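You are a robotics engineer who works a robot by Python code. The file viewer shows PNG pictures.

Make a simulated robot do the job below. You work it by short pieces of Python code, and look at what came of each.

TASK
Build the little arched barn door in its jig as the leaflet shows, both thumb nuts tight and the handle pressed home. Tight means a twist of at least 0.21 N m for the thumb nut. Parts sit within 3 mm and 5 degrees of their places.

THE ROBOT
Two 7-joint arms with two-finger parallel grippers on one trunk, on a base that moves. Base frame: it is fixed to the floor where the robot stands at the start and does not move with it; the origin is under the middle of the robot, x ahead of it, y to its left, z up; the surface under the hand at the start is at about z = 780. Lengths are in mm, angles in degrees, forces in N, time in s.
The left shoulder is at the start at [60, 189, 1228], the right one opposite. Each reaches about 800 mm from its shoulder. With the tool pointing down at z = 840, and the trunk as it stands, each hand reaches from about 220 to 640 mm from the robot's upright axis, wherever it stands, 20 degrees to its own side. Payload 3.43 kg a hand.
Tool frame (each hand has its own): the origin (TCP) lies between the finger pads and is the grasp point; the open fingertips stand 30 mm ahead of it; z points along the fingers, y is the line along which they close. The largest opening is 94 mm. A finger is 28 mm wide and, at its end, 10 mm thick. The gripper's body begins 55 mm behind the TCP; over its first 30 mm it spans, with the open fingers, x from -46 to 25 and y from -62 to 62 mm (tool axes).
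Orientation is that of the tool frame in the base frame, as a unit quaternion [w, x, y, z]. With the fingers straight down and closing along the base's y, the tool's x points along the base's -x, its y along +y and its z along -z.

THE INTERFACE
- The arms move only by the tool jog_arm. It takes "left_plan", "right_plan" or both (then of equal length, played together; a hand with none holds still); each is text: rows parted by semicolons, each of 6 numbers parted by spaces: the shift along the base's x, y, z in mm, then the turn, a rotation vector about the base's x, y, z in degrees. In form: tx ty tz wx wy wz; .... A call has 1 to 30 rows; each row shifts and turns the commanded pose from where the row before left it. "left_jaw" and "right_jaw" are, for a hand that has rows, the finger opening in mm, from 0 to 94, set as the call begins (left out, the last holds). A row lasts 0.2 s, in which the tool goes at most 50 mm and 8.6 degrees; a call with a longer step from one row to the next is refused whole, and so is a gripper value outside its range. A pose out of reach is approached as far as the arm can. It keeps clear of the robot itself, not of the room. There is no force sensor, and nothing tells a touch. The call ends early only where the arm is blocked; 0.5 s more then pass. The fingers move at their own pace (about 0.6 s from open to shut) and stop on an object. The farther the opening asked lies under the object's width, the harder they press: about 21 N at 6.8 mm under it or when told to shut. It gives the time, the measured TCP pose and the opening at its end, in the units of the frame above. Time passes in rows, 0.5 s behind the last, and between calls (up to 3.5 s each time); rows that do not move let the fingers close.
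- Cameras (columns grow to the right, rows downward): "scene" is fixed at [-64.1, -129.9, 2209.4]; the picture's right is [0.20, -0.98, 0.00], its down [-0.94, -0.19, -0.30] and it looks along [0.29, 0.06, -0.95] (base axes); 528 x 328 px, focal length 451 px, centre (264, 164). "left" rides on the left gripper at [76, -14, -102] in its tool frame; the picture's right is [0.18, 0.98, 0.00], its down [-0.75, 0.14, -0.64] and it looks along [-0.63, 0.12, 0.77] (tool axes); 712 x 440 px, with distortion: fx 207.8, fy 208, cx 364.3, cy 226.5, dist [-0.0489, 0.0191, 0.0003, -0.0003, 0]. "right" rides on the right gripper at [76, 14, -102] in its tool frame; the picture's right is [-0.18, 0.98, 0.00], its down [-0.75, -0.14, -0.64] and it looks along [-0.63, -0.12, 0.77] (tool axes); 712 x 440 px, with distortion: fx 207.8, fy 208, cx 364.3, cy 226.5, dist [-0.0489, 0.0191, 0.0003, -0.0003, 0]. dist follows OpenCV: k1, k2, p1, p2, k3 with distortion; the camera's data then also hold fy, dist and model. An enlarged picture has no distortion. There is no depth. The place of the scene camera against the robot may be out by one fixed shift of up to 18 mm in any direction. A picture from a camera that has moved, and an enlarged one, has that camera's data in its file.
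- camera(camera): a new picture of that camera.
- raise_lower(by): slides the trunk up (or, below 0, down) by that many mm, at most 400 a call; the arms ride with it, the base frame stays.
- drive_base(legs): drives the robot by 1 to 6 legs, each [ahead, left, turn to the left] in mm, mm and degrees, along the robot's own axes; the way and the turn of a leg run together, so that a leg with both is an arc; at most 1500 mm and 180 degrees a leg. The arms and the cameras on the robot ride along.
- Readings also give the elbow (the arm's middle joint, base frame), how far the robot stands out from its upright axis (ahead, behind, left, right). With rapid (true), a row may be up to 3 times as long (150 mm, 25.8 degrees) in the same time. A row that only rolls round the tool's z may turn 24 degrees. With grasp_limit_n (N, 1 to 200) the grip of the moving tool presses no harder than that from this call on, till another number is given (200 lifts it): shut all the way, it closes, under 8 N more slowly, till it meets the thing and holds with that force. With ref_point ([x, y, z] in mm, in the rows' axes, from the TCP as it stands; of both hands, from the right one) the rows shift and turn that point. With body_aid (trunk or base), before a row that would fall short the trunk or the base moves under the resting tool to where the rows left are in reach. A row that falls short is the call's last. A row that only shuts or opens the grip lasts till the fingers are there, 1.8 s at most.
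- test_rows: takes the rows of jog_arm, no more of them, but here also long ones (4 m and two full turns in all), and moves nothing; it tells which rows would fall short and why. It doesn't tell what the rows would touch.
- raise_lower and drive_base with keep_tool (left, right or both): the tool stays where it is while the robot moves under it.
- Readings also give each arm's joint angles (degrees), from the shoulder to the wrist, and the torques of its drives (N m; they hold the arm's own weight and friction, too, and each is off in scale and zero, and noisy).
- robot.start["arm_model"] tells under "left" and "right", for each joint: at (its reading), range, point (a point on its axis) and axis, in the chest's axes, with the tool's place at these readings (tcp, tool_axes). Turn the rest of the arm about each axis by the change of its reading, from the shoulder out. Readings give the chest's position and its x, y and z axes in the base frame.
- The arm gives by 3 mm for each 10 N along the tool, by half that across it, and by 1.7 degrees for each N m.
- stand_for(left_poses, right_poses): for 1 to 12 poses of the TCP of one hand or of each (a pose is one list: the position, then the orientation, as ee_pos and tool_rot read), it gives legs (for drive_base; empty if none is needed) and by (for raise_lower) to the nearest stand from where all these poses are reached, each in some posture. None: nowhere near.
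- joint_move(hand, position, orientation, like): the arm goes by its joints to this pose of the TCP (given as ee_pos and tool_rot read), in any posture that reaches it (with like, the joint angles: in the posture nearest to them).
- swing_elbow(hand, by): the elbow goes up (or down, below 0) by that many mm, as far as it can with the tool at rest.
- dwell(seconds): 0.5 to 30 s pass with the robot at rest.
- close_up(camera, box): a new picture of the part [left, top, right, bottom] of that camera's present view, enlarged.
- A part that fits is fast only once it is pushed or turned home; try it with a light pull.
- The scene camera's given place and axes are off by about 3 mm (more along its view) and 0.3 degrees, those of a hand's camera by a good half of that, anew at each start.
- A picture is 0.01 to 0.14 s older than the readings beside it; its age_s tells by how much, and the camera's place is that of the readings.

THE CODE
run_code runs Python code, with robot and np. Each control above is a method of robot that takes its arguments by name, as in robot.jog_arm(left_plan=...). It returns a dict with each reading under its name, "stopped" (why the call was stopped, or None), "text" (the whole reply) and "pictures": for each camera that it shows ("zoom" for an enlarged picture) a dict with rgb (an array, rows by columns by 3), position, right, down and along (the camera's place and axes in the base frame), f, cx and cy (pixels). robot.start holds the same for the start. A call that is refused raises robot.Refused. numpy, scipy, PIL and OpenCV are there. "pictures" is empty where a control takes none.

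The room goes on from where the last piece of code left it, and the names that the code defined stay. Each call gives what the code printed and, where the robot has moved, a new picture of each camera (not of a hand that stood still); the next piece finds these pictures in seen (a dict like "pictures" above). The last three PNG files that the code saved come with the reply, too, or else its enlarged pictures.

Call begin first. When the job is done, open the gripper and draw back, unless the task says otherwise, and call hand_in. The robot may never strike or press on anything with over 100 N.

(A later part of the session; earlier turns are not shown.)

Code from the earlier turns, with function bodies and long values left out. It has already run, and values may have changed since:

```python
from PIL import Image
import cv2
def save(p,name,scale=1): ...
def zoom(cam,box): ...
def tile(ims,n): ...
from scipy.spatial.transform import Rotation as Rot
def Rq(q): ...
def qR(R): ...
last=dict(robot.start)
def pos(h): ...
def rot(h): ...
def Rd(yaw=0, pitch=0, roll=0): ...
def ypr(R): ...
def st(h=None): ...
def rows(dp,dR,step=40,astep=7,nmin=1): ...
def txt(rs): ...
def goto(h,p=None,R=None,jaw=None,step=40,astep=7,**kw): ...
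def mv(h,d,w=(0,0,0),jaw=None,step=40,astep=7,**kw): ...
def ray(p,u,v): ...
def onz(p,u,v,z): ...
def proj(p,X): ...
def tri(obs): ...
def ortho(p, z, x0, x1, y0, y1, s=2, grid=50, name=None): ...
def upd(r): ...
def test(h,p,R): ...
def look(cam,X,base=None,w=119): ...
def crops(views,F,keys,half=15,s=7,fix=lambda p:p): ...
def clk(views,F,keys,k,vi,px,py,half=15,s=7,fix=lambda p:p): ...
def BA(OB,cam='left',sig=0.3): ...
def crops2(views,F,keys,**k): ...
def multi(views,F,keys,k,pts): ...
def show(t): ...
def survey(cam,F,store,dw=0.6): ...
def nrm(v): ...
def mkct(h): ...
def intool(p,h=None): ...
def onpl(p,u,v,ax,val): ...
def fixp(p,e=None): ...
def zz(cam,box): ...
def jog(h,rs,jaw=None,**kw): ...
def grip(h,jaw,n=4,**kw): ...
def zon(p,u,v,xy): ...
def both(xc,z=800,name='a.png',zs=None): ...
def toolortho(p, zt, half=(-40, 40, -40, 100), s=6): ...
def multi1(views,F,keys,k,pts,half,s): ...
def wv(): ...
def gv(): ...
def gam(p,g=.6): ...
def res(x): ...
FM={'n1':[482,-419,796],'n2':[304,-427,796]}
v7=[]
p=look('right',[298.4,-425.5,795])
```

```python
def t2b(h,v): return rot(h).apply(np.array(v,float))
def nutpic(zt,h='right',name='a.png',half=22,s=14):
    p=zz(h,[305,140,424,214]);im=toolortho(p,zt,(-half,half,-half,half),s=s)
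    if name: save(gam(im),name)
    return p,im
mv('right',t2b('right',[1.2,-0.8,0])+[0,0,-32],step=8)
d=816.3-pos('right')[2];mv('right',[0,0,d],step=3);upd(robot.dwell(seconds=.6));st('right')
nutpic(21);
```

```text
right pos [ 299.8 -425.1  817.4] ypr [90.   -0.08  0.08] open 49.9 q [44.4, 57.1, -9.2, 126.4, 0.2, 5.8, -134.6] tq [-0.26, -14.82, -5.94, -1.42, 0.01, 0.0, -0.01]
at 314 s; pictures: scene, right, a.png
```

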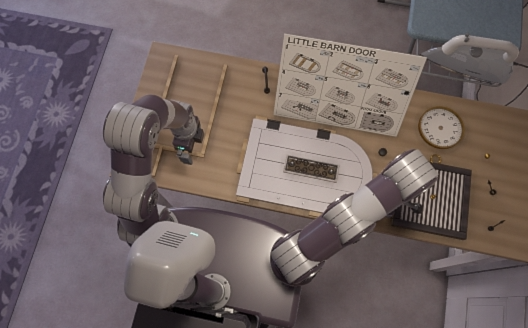

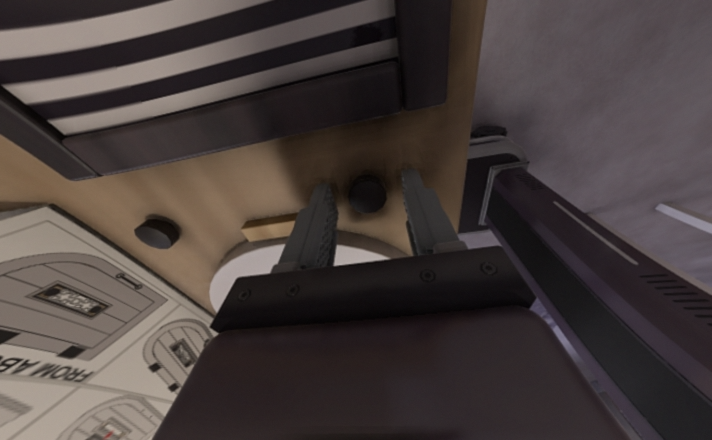

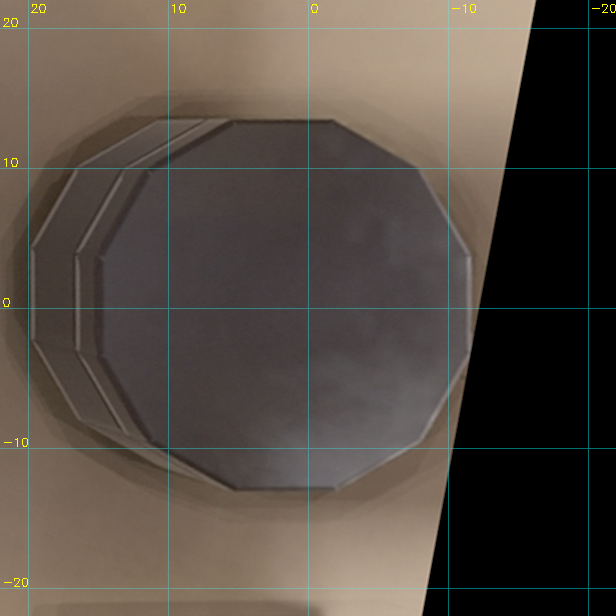

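```python
mv('right',t2b('right',[0.6,0.2,0])+[0,0,-1]);grip('right',0);st('right')
p=zz('right',[310,150,429,224]);save(gam(toolortho(p,21,(-22,22,-22,26),s=14)),'a.png');save(gam(p),'b.png',2)
```

```text
right pos [ 299.1 -425.6  816.2] ypr [89.84 -0.41 -0.4 ] open 26.7 q [44.8, 57.3, -9.1, 126.2, 4.3, 5.6, -139.1] tq [-0.2, -14.9, -6.01, -1.45, 0.0, -0.01, -0.01]
at 315 s; pictures: scene, right, a.png, b.png
```

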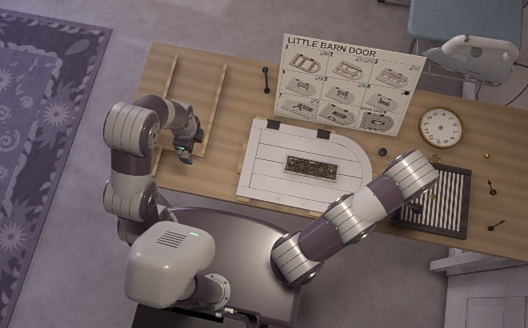

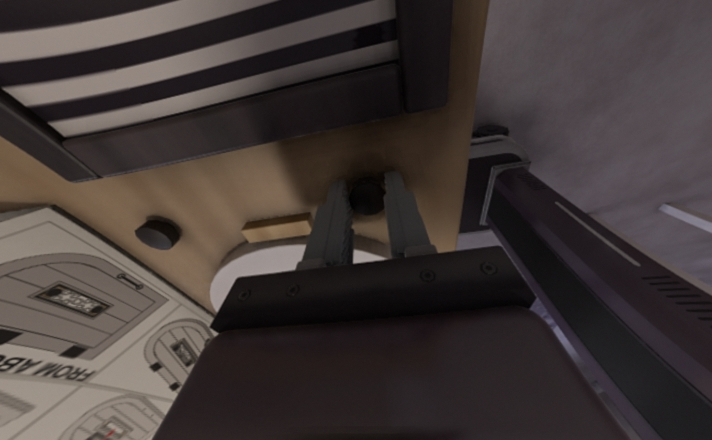

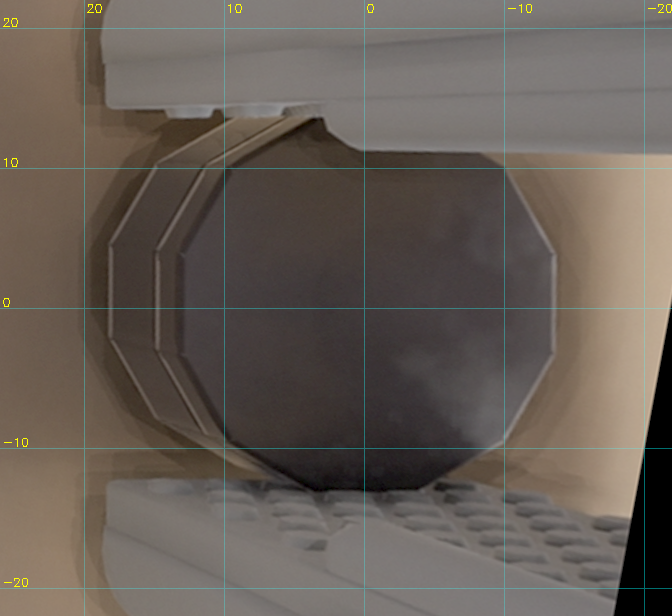

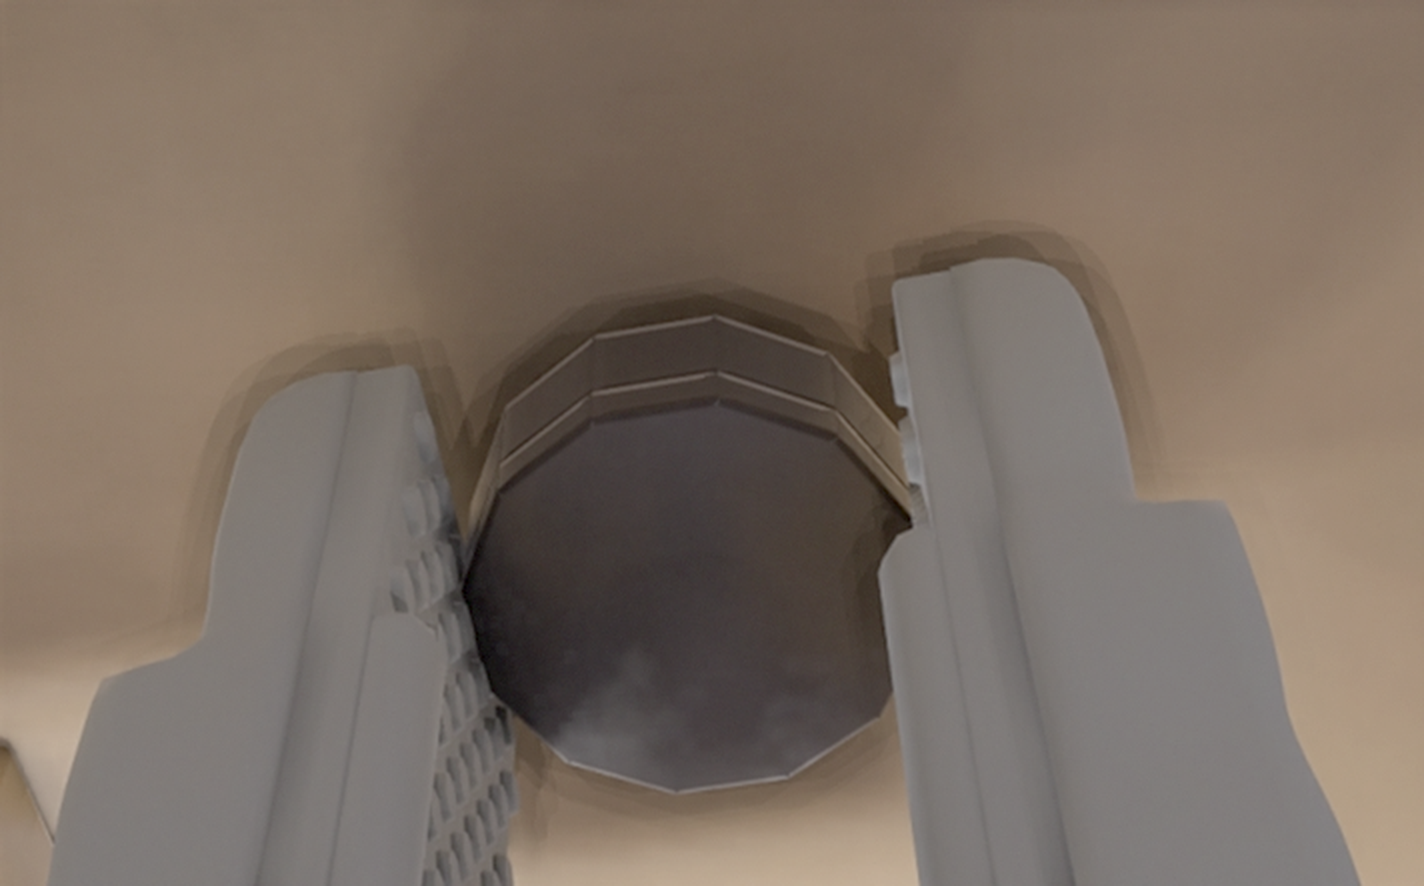

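```python
grip('right',34,n=3);mv('right',t2b('right',[-0.7,0.2,0])+[0,0,-.7]);grip('right',0);st('right')
mv('right',[0,0,30],step=8);upd(robot.dwell(seconds=.5));st('right')
p=zz('right',[310,150,429,224]);save(gam(toolortho(p,21,(-22,22,-22,26),s=14)),'a.png')
mv('right',[0,0,45],step=15)
print(test('left',[378,20,870],Rd(-90,-30)))
print(test('left',[378,-70,860],Rd(-90,-30)))
```

```text
right pos [ 297.6 -426.9  815.1] ypr [90.    0.08 -0.24] open 26.8 q [44.6, 57.3, -9.0, 126.5, 1.6, 4.9, -136.2] tq [-0.29, -14.82, -5.86, -1.38, -0.02, -0.04, 0.0]
right pos [ 298.  -426.3  845.9] ypr [90.    0.08 -0.24] open 26.8 q [44.7, 52.3, -9.8, 128.6, 0.9, 8.7, -135.6] tq [-0.26, -14.54, -5.95, -1.85, -0.01, 0.0, 0.0]
every row is in reach
every row is in reach
at 321 s; pictures: scene, right, a.png
```

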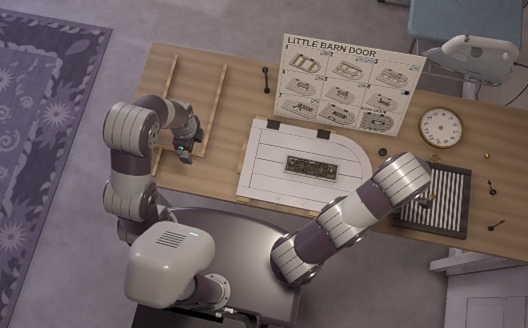

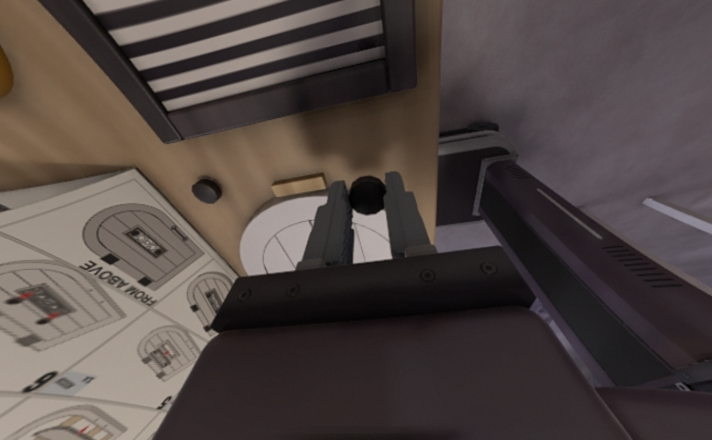

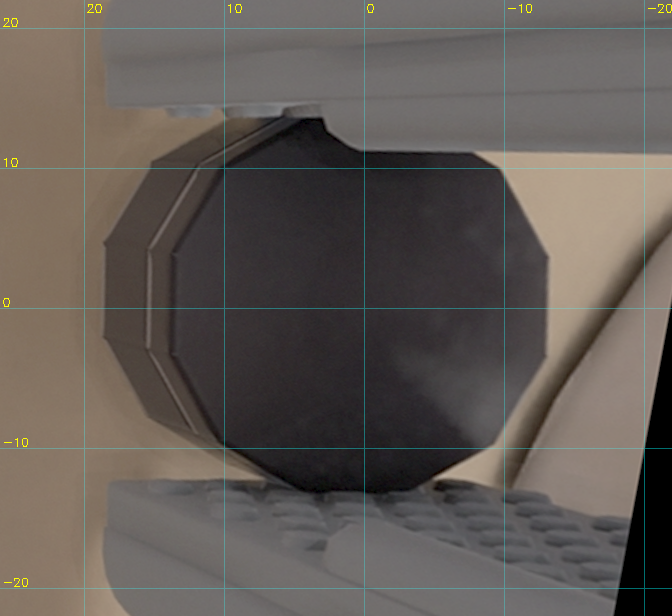

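```python
goto('left',[385,60,900],Rd(-90,-20))
print(test('left',[392,-80,862],Rd(-90,-35)))
goto('left',[392,-80,862],Rd(-90,-35),step=25);st('left')
goto('right',[378.7,-262,895],Rd(150),step=25);upd(robot.dwell(seconds=.6));st('right')
p=zz('right',[300,110,440,196]);save(gam(toolortho(p,pos('right')[2]-821.3,(-22,22,-30,30),s=14)),'a.png')
p=look('left',[378.5,-262,835]);save(gam(p),'b.png',2)
```

```text
every row is in reach
left pos [388.3 -80.7 863.7] ypr [-90.22 -35.05  -0.1 ] open 93.8 q [-24.5, 30.2, 42.3, 88.9, 86.2, 31.6, -146.5] tq [0.19, -12.0, -7.77, -2.12, 0.28, 0.53, -0.04]
right pos [ 378.4 -260.3  895.9] ypr [150.2   -0.14  -0.08] open 26.8 q [12.3, 42.7, -8.5, 131.5, -0.1, 14.2, -162.7] tq [-0.17, -13.55, -5.83, -2.27, 0.0, -0.03, -0.01]
at 327 s; pictures: scene, right, left, a.png, b.png
```

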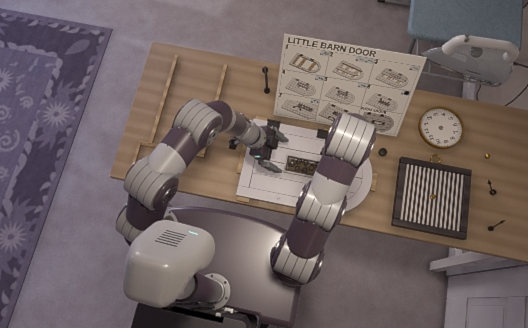

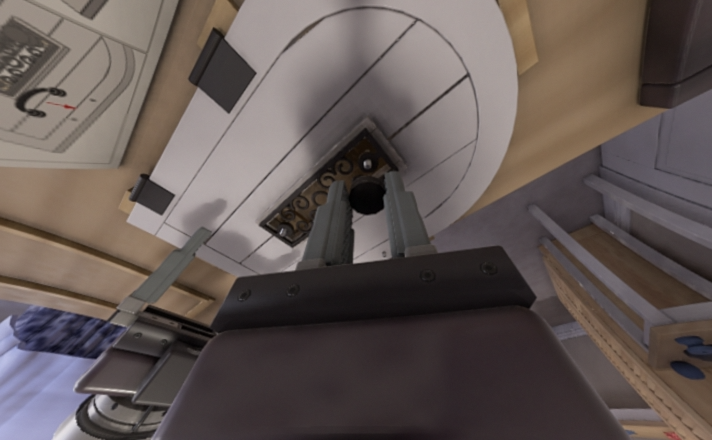

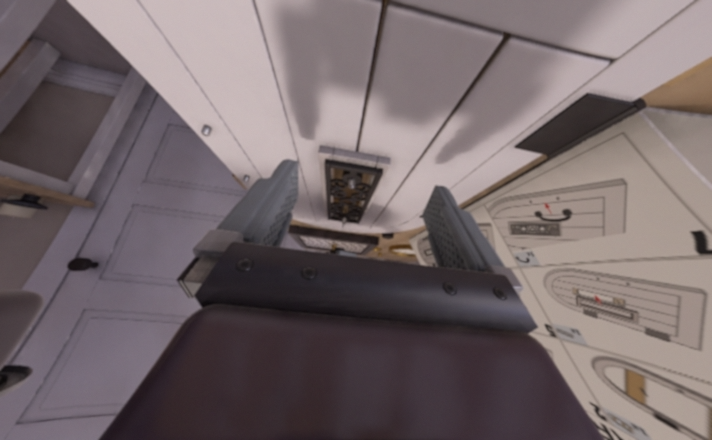

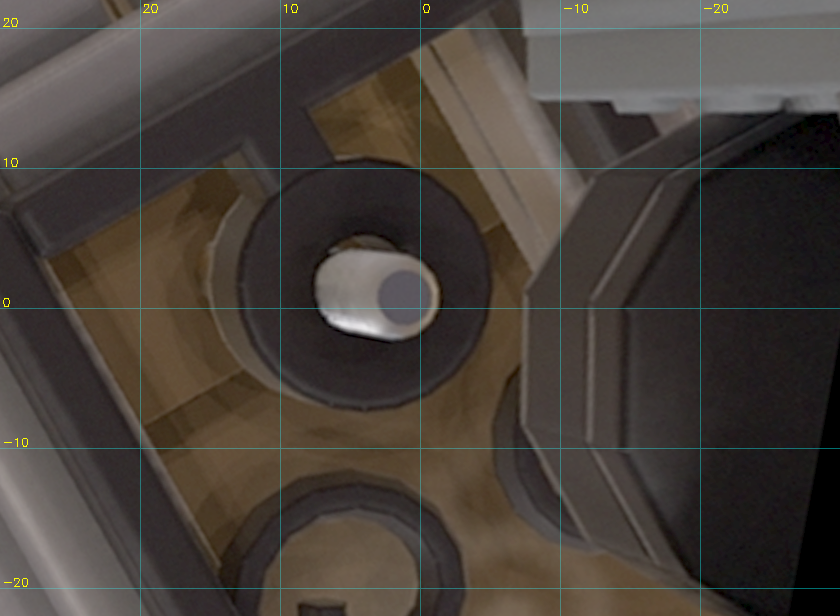

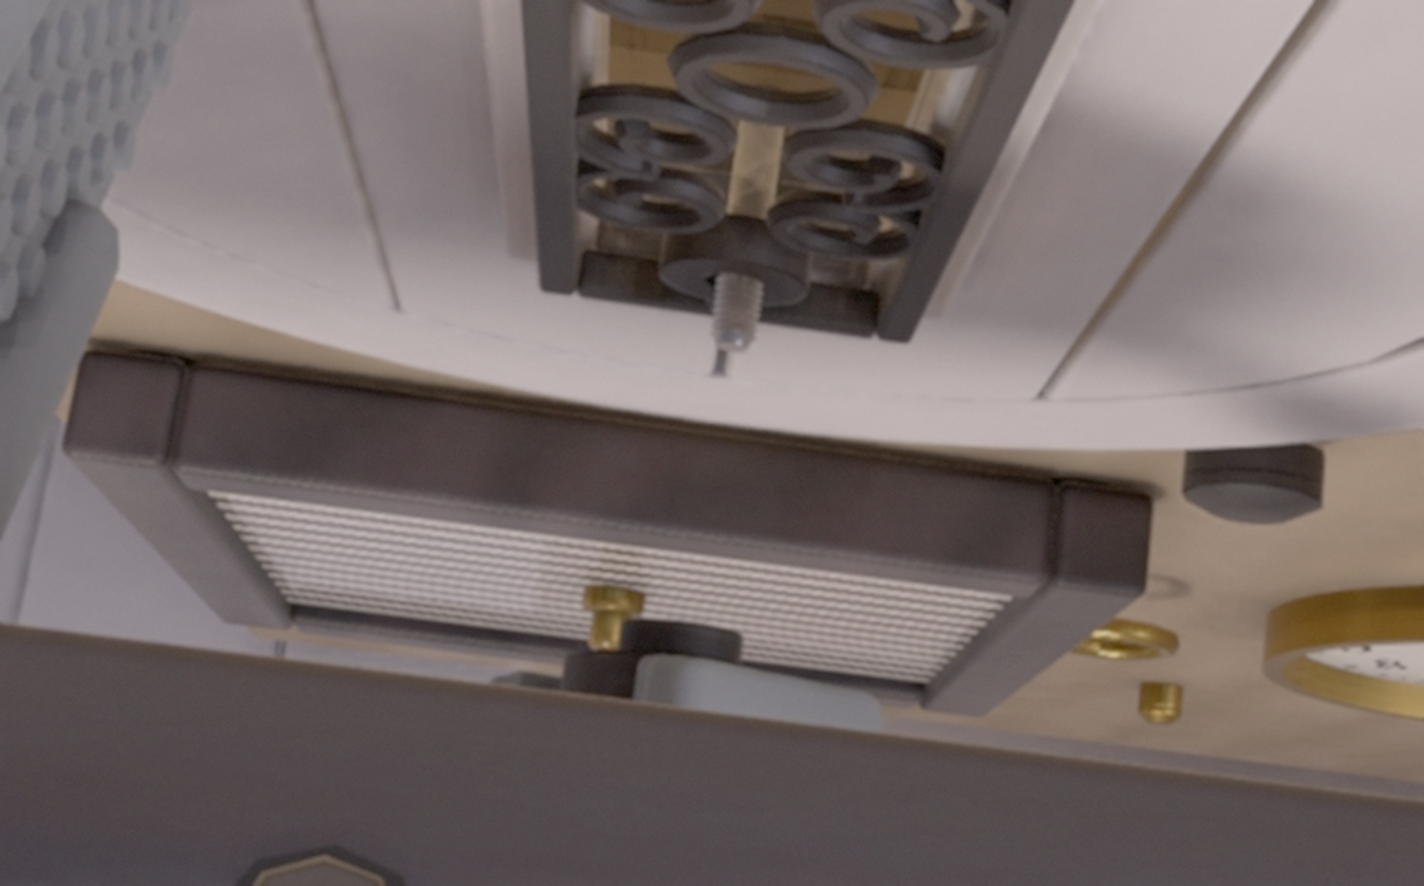

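```python
mv('right',t2b('right',[1.3,0.5,0])+[0,0,-20],step=7)
mv('right',[0,0,862-pos('right')[2]],step=4);upd(robot.dwell(seconds=.6));st('right')
def nv(S):
    p=zz('right',[295,110,445,203]);a=gam(toolortho(p,pos('right')[2]-813,(-22,22,-15,35),s=14),.5)
    p=look('left',[S[0],S[1],826],w=100);b=gam(p)
    c=proj(fixp(p),[S[0],S[1],826])[0].astype(int);b=b[max(c[1]-130,0):c[1]+130,max(c[0]-150,0):c[0]+150]
    b=cv2.resize(b[::-1,::-1].copy(),(int(b.shape[1]*616/b.shape[0]),616),interpolation=cv2.INTER_CUBIC)
    save(np.hstack([a,b]),'a.png');return p
S2p=[378.5,-262]
p=nv(S2p)
```

```text
right pos [ 378.3 -262.8  863. ] ypr [150.2   -0.14  -0.08] open 26.8 q [12.7, 47.6, -6.3, 129.3, -0.1, 9.2, -163.0] tq [-0.26, -14.12, -5.97, -1.85, 0.01, 0.0, -0.02]
at 329 s; pictures: scene, right, a.png
```

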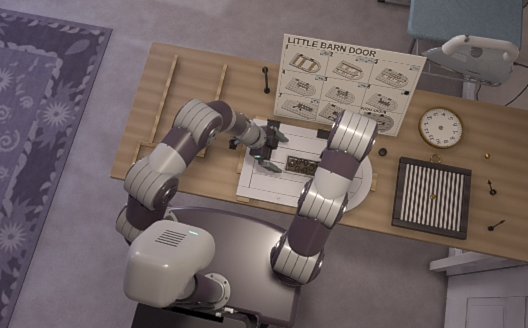

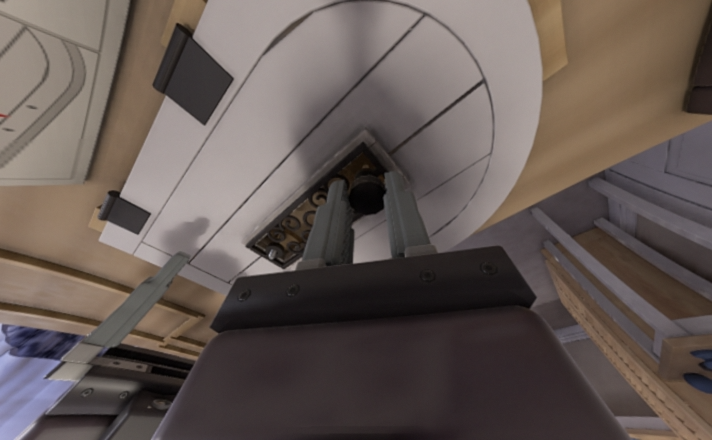

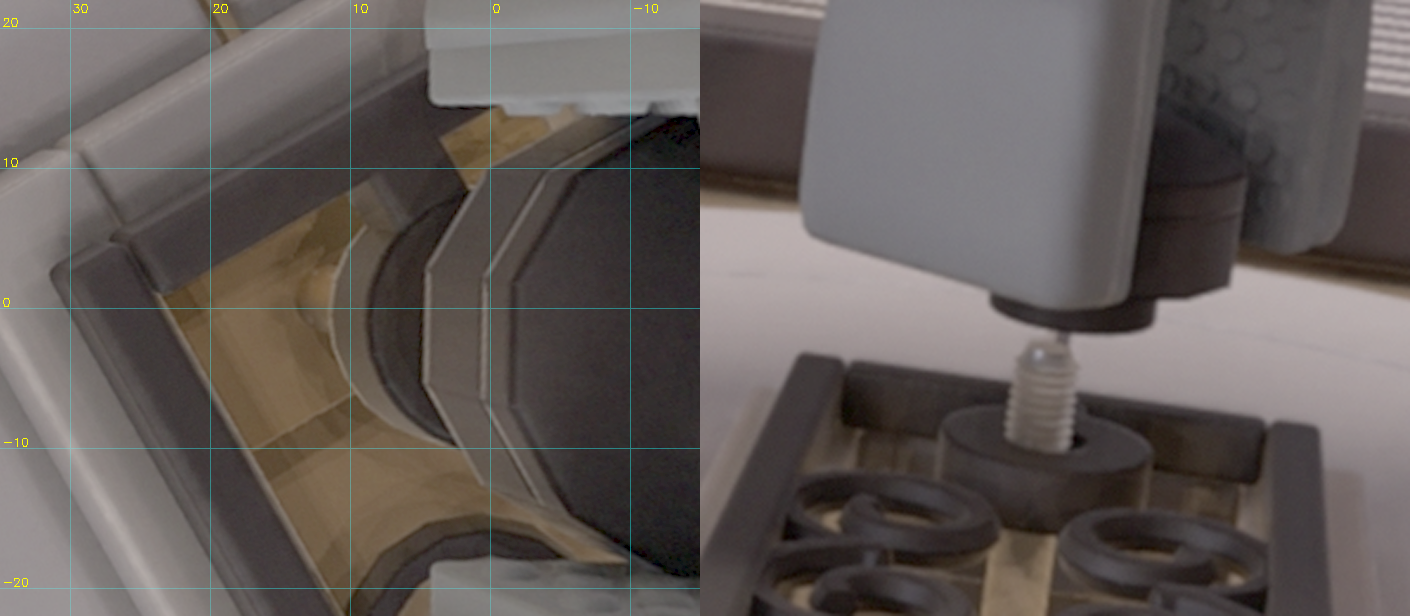

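```python
mv('right',[1.5,0.9,-2],step=1.5);upd(robot.dwell(seconds=.6));st('right');p=nv(S2p)
```

```text
right pos [ 380.3 -260.7  860.7] ypr [150.2   -0.14  -0.08] open 26.8 q [12.4, 48.0, -6.2, 129.0, -0.1, 9.1, -162.7] tq [-0.27, -14.13, -5.94, -1.71, 0.01, -0.01, -0.01]
at 330 s; pictures: scene, a.png
```

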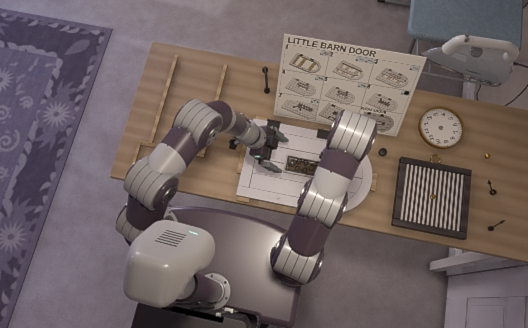

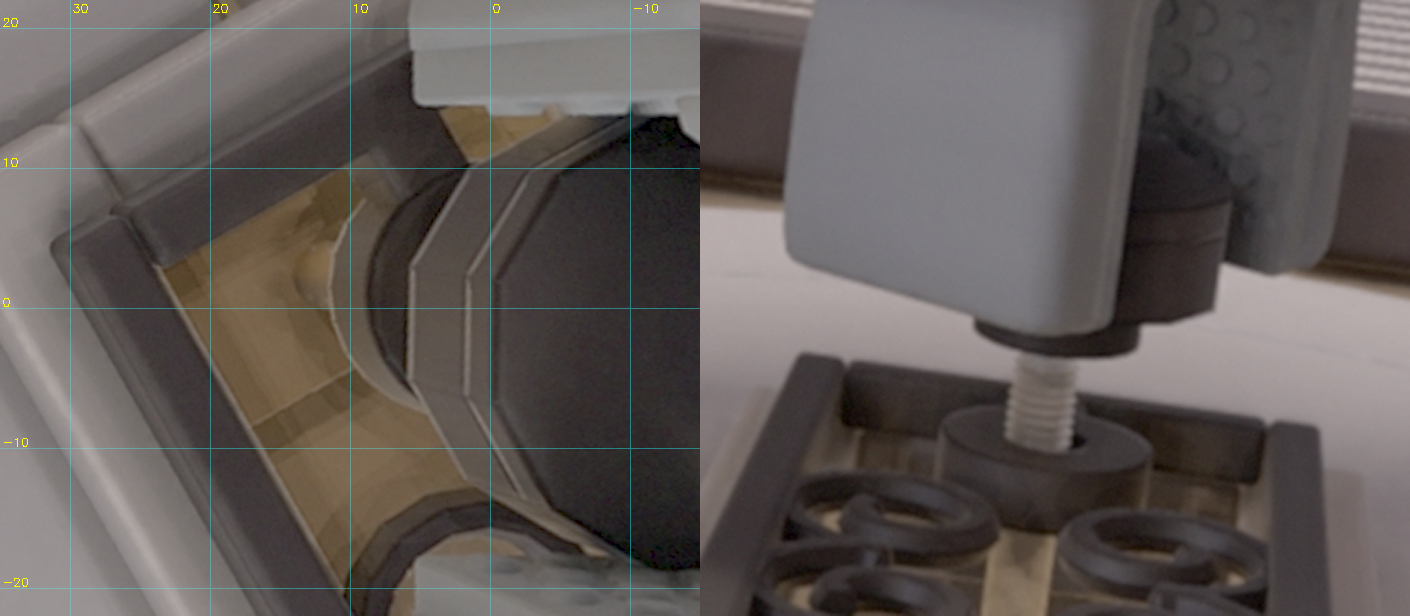

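```python
mv('right',[0.5,-0.6,-1.5],step=1.5);st('right')
for i in range(4):
    mv('right',[0,0,-1.3],step=1.5);st('right')
    if last['right_joint torques'][1]>-13.0: break
upd(robot.dwell(seconds=.5));p=nv(S2p)
```

```text
right pos [ 380.2 -261.6  858.6] ypr [150.2   -0.25  -0.05] open 26.8 q [12.5, 48.3, -6.2, 128.7, -0.1, 9.1, -162.8] tq [-0.32, -14.73, -5.86, -1.53, -0.06, -0.09, 0.02]
right pos [ 380.3 -260.   857.3] ypr [150.2   -0.33   0.09] open 26.8 q [12.4, 48.5, -6.2, 128.5, -0.3, 9.2, -162.6] tq [-0.76, -14.3, -6.19, -2.23, 0.04, -0.11, -0.04]
right pos [ 380.4 -260.   857.3] ypr [150.2   -0.33   0.09] open 26.8 q [12.4, 48.5, -6.2, 128.5, -0.4, 9.2, -162.4] tq [-1.09, -12.96, -5.77, -2.49, 0.1, -0.31, -0.06]
at 332 s; pictures: scene, right, a.png
```

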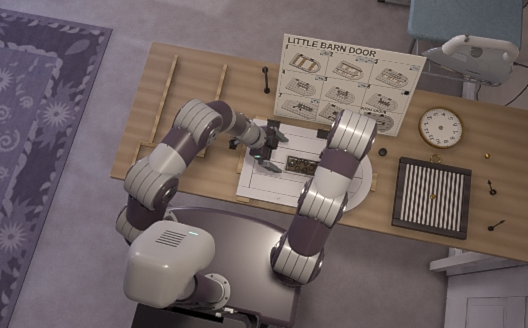

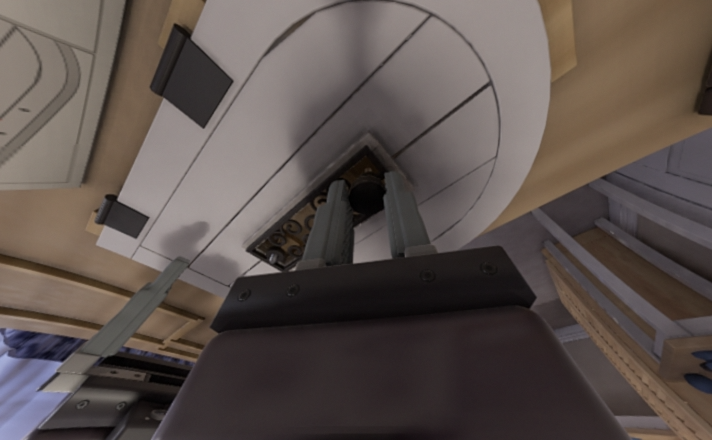

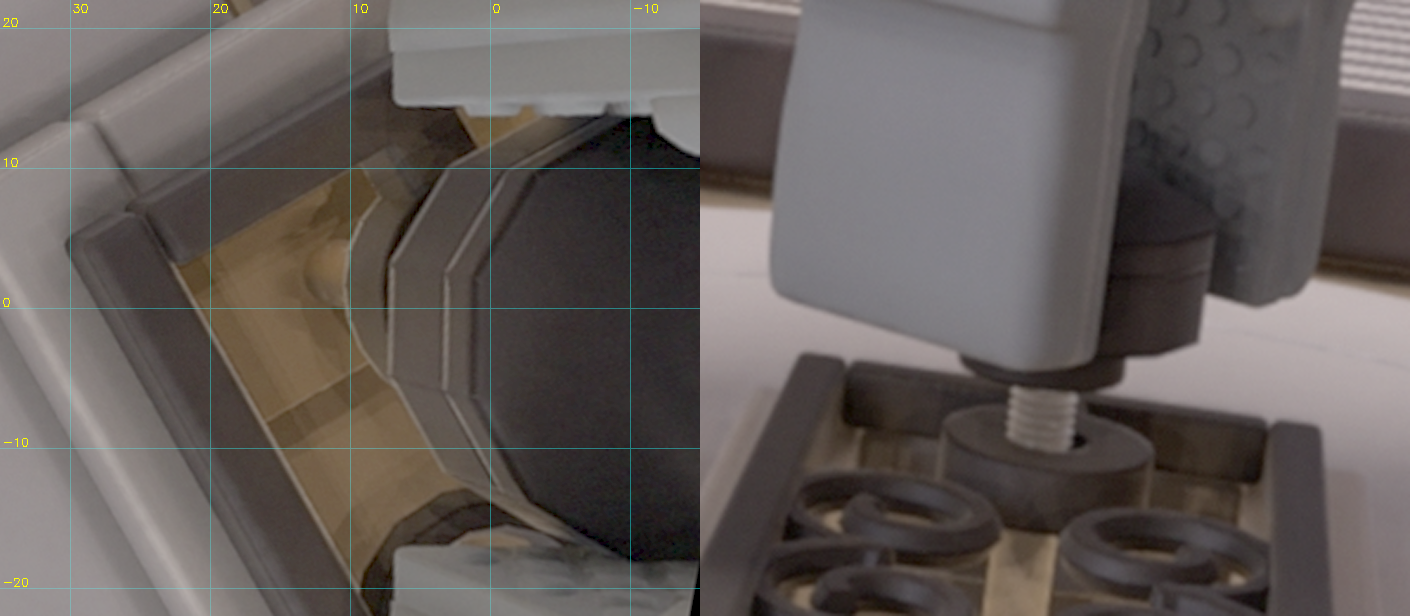

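```python
def turn(deg,dz=0,per=15,h='right'):
    n=int(np.ceil(abs(deg)/per))
    # roll about the base vertical
    return jog(h,[np.array([0,0,0,0,0,deg/n])]*n) if dz==0 else jog(h,rows(np.array([0,0,dz]),Rot.identity())+[np.array([0,0,0,0,0,deg/n])]*n)
def sr():
    print('pos',pos('right'),'ypr',ypr(rot('right')),'op',last['right_opening'],'q567',last['right_joint angles'][4:],'tq',last['right_joint torques'])
for i in range(3):
    turn(-60,per=8);sr()
upd(robot.dwell(seconds=.5));p=nv(S2p)
```

```text
pos [ 379.8 -261.7  854.7] ypr [90.16 -0.16  0.49] op 26.8 q567 [0.1, 9.7, -102.9] tq [-0.88, -14.41, -6.73, -2.95, 0.01, -0.32, -0.02]
pos [ 379.5 -261.8  855.1] ypr [30.38  0.05  0.25] op 26.8 q567 [1.1, 9.1, -44.1] tq [-0.37, -14.63, -6.39, -1.6, 0.07, 0.08, -0.05]
pos [ 379.6 -262.   854.5] ypr [-29.8    0.14   0.08] op 26.8 q567 [-0.1, 9.1, 17.2] tq [0.03, -14.31, -7.22, -2.96, -0.07, -0.37, -0.01]
at 338 s; pictures: scene, right, a.png
```

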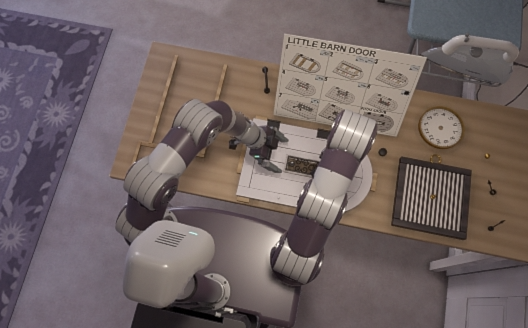

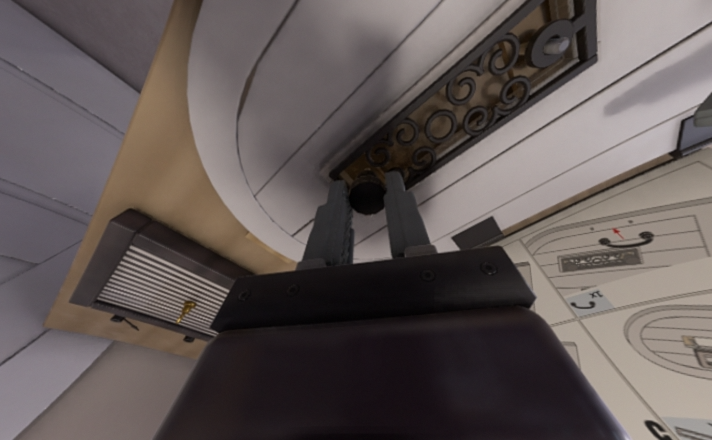

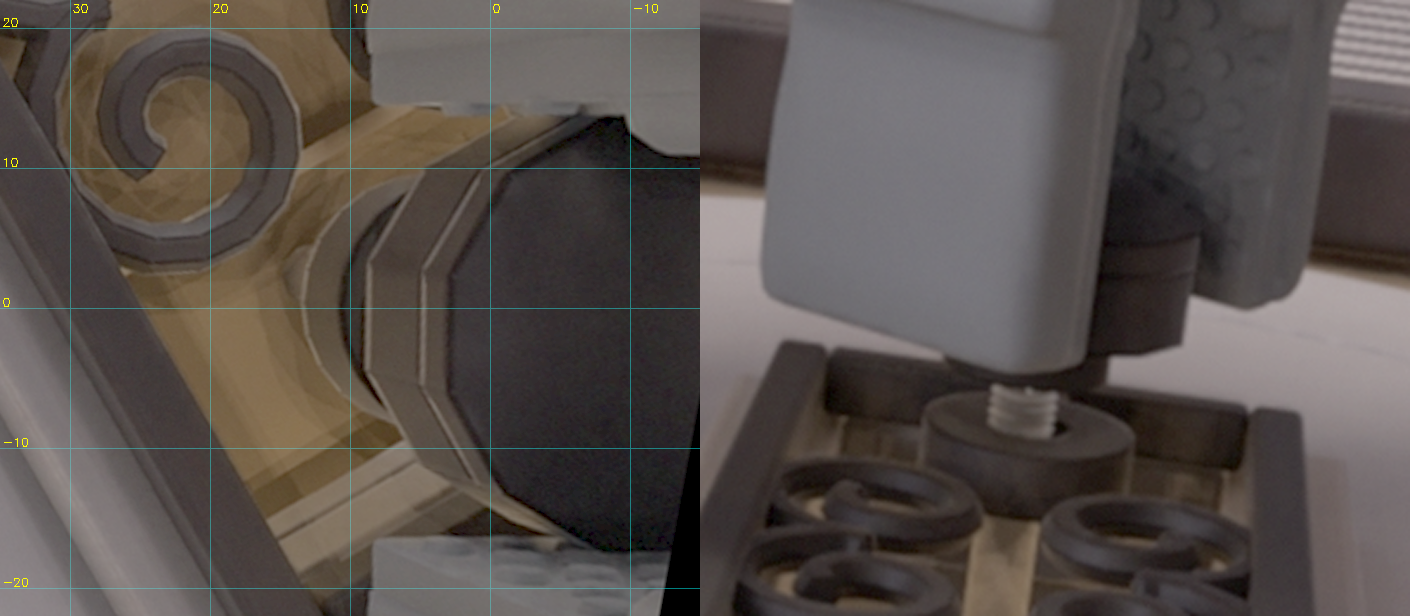

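```python
turn(-60,dz=-.8,per=10);sr()
turn(-60,per=10);sr()
turn(-30,per=10);sr()
upd(robot.dwell(seconds=.5));p=nv(S2p);A=np.array(Image.open('a.png'))
mv('right',[0,0,2.5],step=1.3);upd(robot.dwell(seconds=.5));sr();p=nv(S2p);B=np.array(Image.open('a.png'))
mv('right',[0,0,-2.5],step=1.3);sr()
save(np.hstack([A[:,700:],B[:,700:]]),'a.png')
```

```text
pos [ 379.5 -262.   854.4] ypr [-89.76  -0.08  -0.08] op 26.8 q567 [0.1, 9.0, 76.9] tq [0.16, -14.1, -5.9, -1.43, 0.03, -0.04, -0.04]
pos [ 379.8 -261.7  854.3] ypr [-149.87   -0.41   -0.23] op 26.8 q567 [-0.6, 9.9, 137.9] tq [-0.71, -14.18, -7.11, -2.97, 0.0, -0.33, -0.03]
pos [ 379.6 -261.4  854.3] ypr [-179.77   -0.23   -0.  ] op 26.8 q567 [-0.8, 9.7, 168.0] tq [0.14, -13.81, -6.33, -2.19, 0.04, 0.05, -0.01]
pos [ 380.3 -262.1  857.6] ypr [-179.54   -0.57    0.11] op 26.8 q567 [-0.7, 10.2, 167.6] tq [-0.26, -14.2, -6.4, -2.03, 0.03, -0.06, -0.02]
pos [ 380.1 -261.3  856.7] ypr [-179.43   -0.23   -0.  ] op 26.8 q567 [-0.7, 9.8, 167.7] tq [-0.26, -14.1, -6.15, -1.77, 0.01, -0.05, -0.02]
at 345 s; pictures: scene, right, a.png
```

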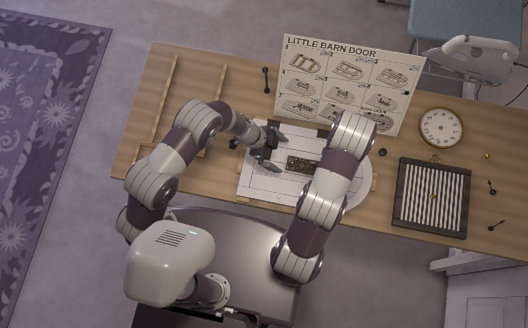

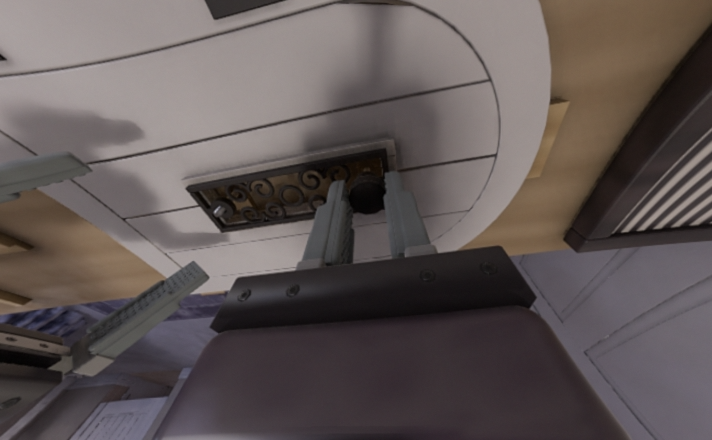

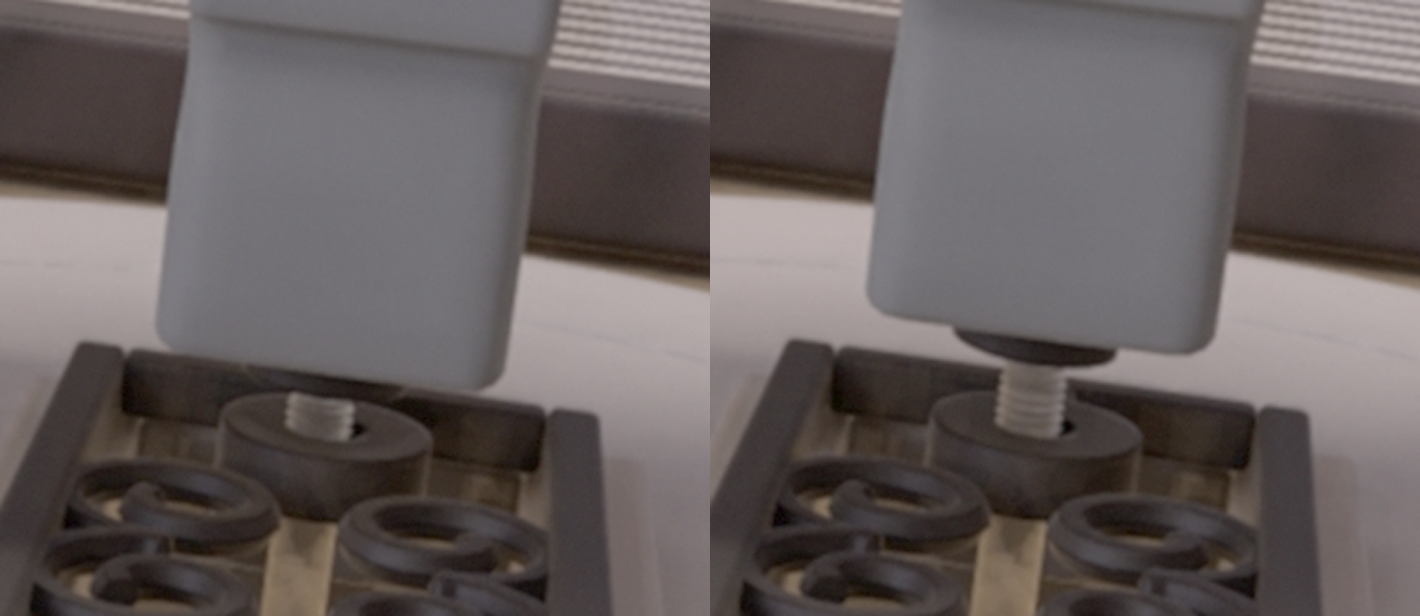

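```python
turn(330,per=20);sr()
for i in range(6):
    mv('right',[0,0,-1.0],step=1.5);sr()
    if last['right_joint torques'][1]>-12.0: break
upd(robot.dwell(seconds=.5));p=nv(S2p)
```

```text
pos [ 379.1 -261.2  855.3] ypr [150.09  -0.09  -0.33] op 26.8 q567 [1.7, 9.1, -164.7] tq [0.94, -14.29, -6.65, -2.25, -0.03, -0.06, -0.03]
pos [ 380.  -261.7  853.6] ypr [149.98  -0.06  -0.22] op 26.9 q567 [1.2, 8.9, -164.0] tq [-0.18, -14.34, -6.27, -1.62, 0.03, -0.16, -0.01]
pos [ 380.  -261.6  853.6] ypr [149.87  -0.03  -0.11] op 26.8 q567 [0.7, 9.0, -163.3] tq [-1.29, -12.32, -6.17, -2.4, 0.19, -0.26, -0.07]
pos [ 380.  -261.7  853.6] ypr [149.87  -0.06  -0.22] op 26.8 q567 [1.1, 9.2, -163.7] tq [0.44, -11.76, -6.08, -2.67, -0.16, -0.48, 0.08]
at 351 s; pictures: scene, right, a.png
```

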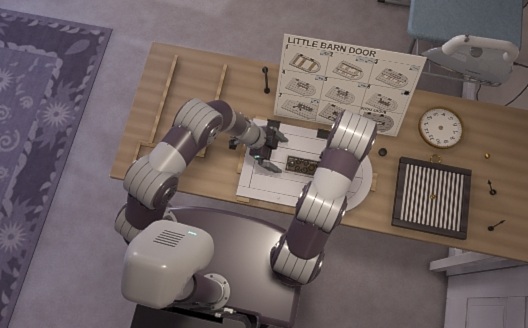

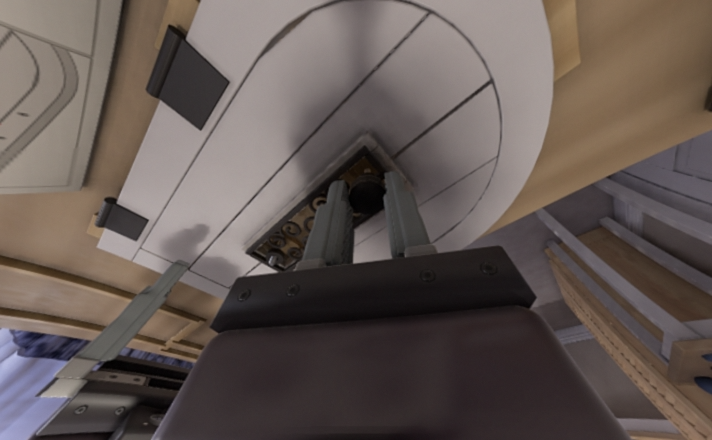

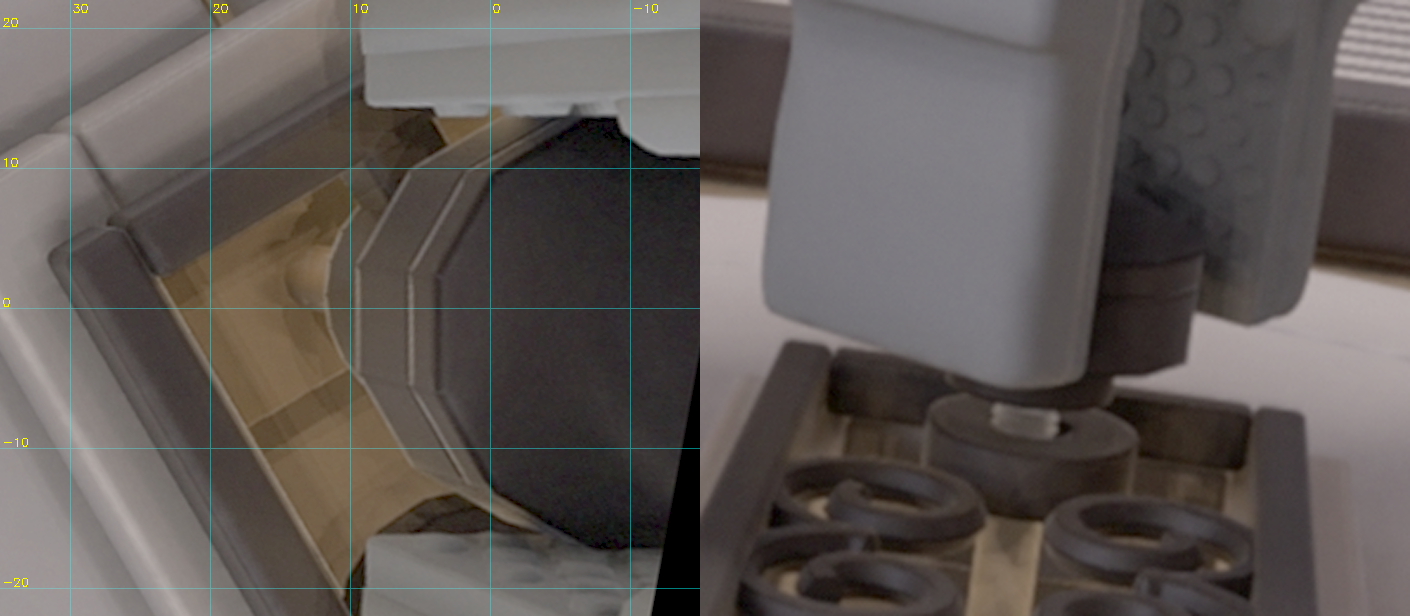

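```python
ims=[]
def side(S):
    p=look('left',[S[0],S[1],822],w=100);b=gam(p,.5)
    c=proj(fixp(p),[S[0],S[1],822])[0].astype(int);b=b[max(c[1]-75,0):c[1]+75,max(c[0]-90,0):c[0]+90]
    return cv2.resize(b[::-1,::-1].copy(),(450,375),interpolation=cv2.INTER_CUBIC)
ims.append(side(S2p))
for i in range(5):
    turn(-66,dz=-.2 if i else 0,per=11);sr();ims.append(side(S2p))
    if abs(last['right_joint torques'][6])>.2: break
while len(ims)%3: ims.append(ims[-1]*0)
save(tile(ims,3),'a.png')
```

```text
pos [ 380.2 -261.6  853.3] ypr [84.41  0.26  0.39] op 26.8 q567 [-1.6, 9.9, -95.3] tq [-0.38, -12.66, -6.58, -2.83, 0.01, -0.47, 0.04]
pos [ 380.  -261.   853.2] ypr [18.19  0.3   0.28] op 26.8 q567 [-0.1, 9.9, -30.7] tq [-0.81, -12.0, -5.53, -1.92, 0.15, -0.13, -0.03]
pos [ 380.  -261.   852.9] ypr [-47.8    0.47  -0.08] op 26.8 q567 [0.9, 9.7, 34.1] tq [-0.81, -13.0, -6.02, -2.13, 0.02, -0.11, -0.02]
pos [ 380.3 -261.4  853.6] ypr [-113.67    0.19    0.13] op 26.8 q567 [1.1, 9.6, 99.9] tq [0.06, -13.59, -6.93, -2.87, -0.12, -0.34, 0.04]
pos [ 380.5 -261.3  853.2] ypr [180.    -0.46   0.23] op 26.8 q567 [-2.0, 9.3, 169.8] tq [-0.83, -12.75, -6.23, -2.4, 0.1, -0.29, -0.09]
at 359 s; pictures: scene, right, a.png
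```

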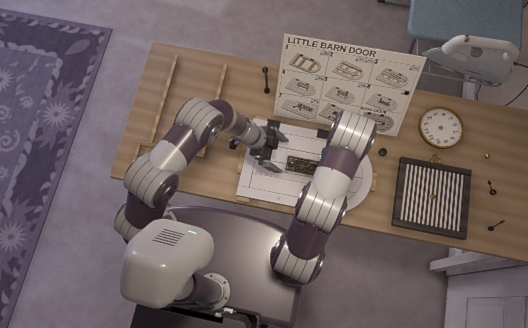

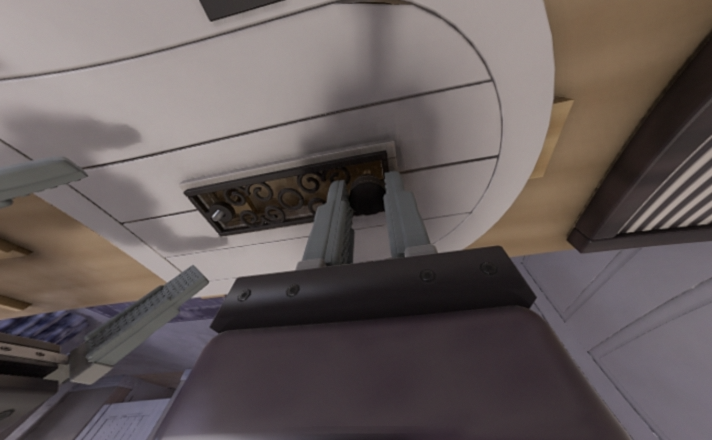

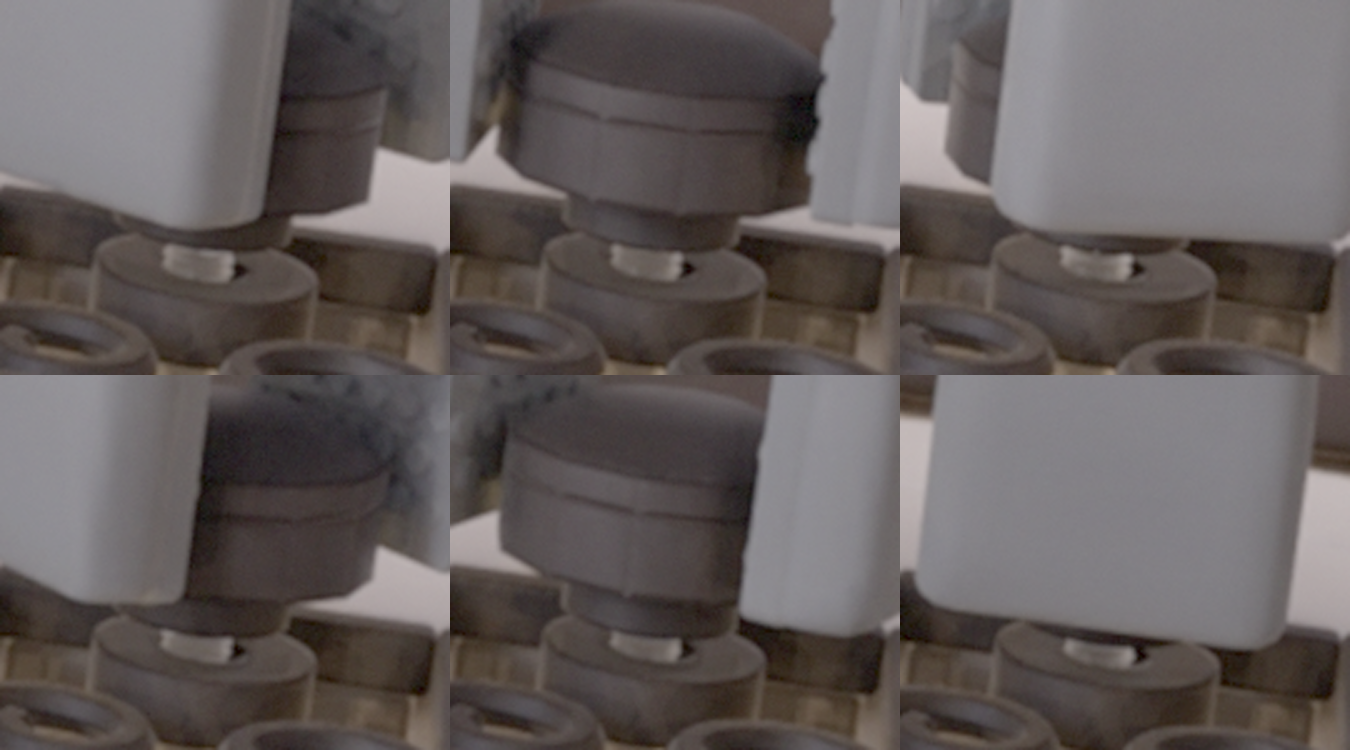

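```python
def ratchet(S,back=330,lim=8,chunks=(110,110,110),feed=True):
    grip('right',38,n=2);turn(back,per=22)
    jog('right',[np.zeros(6)],0,grasp_limit_n=lim);sr()
    for c in chunks:
        turn(-c,dz=-c/360 if feed else 0,per=11);sr()
        if abs(last['right_joint torques'][6]+.02)>.15: return True
    return False
ims=[]
for k in range(2):
    hit=ratchet(S2p);ims.append(side(S2p))
    if hit: break
save(np.hstack(ims),'a.png')
```

```text
pos [ 380.  -262.4  850. ] ypr [150.34  -0.11   0.03] op 27.5 q567 [-0.4, 8.8, -162.7] tq [-0.04, -13.88, -6.42, -1.33, -0.06, 0.03, 0.0]
pos [ 379.7 -262.5  849.6] ypr [39.88  0.25  0.33] op 27.5 q567 [-0.1, 9.4, -52.6] tq [-0.7, -13.81, -7.7, -3.03, 0.18, -0.29, -0.05]
pos [ 380.  -262.4  849.2] ypr [-70.21   0.19  -0.13] op 27.5 q567 [-0.1, 9.1, 57.6] tq [-0.87, -14.89, -7.7, -2.81, 0.17, -0.6, -0.04]
pos [ 380.2 -261.3  850.6] ypr [-179.89    0.     -0.23] op 27.5 q567 [0.4, 9.1, 166.9] tq [-0.54, -14.0, -7.61, -2.53, 0.06, -0.26, 0.0]
pos [ 380.5 -260.9  851. ] ypr [150.09  -0.11   0.03] op 27.4 q567 [-0.5, 10.1, -162.2] tq [-0.35, -12.79, -6.55, -1.62, -0.07, 0.25, 0.04]
pos [ 380.2 -261.   850.8] ypr [39.77 -0.01  0.36] op 27.5 q567 [1.0, 10.5, -53.5] tq [-0.74, -12.59, -6.86, -2.55, 0.11, -0.22, 0.03]
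pos [ 379.5 -260.8  849.8] ypr [-70.21   0.35  -0.1 ] op 27.5 q567 [1.2, 10.2, 56.3] tq [1.06, -14.14, -6.94, -2.17, -0.01, -0.18, 0.0]
pos [ 381.  -261.7  850.4] ypr [-180.     -0.11    0.  ] op 27.5 q567 [-0.1, 10.6, 167.5] tq [-0.35, -12.54, -6.31, -1.93, 0.12, -0.02, -0.02]
at 385 s; pictures: scene, a.png
```

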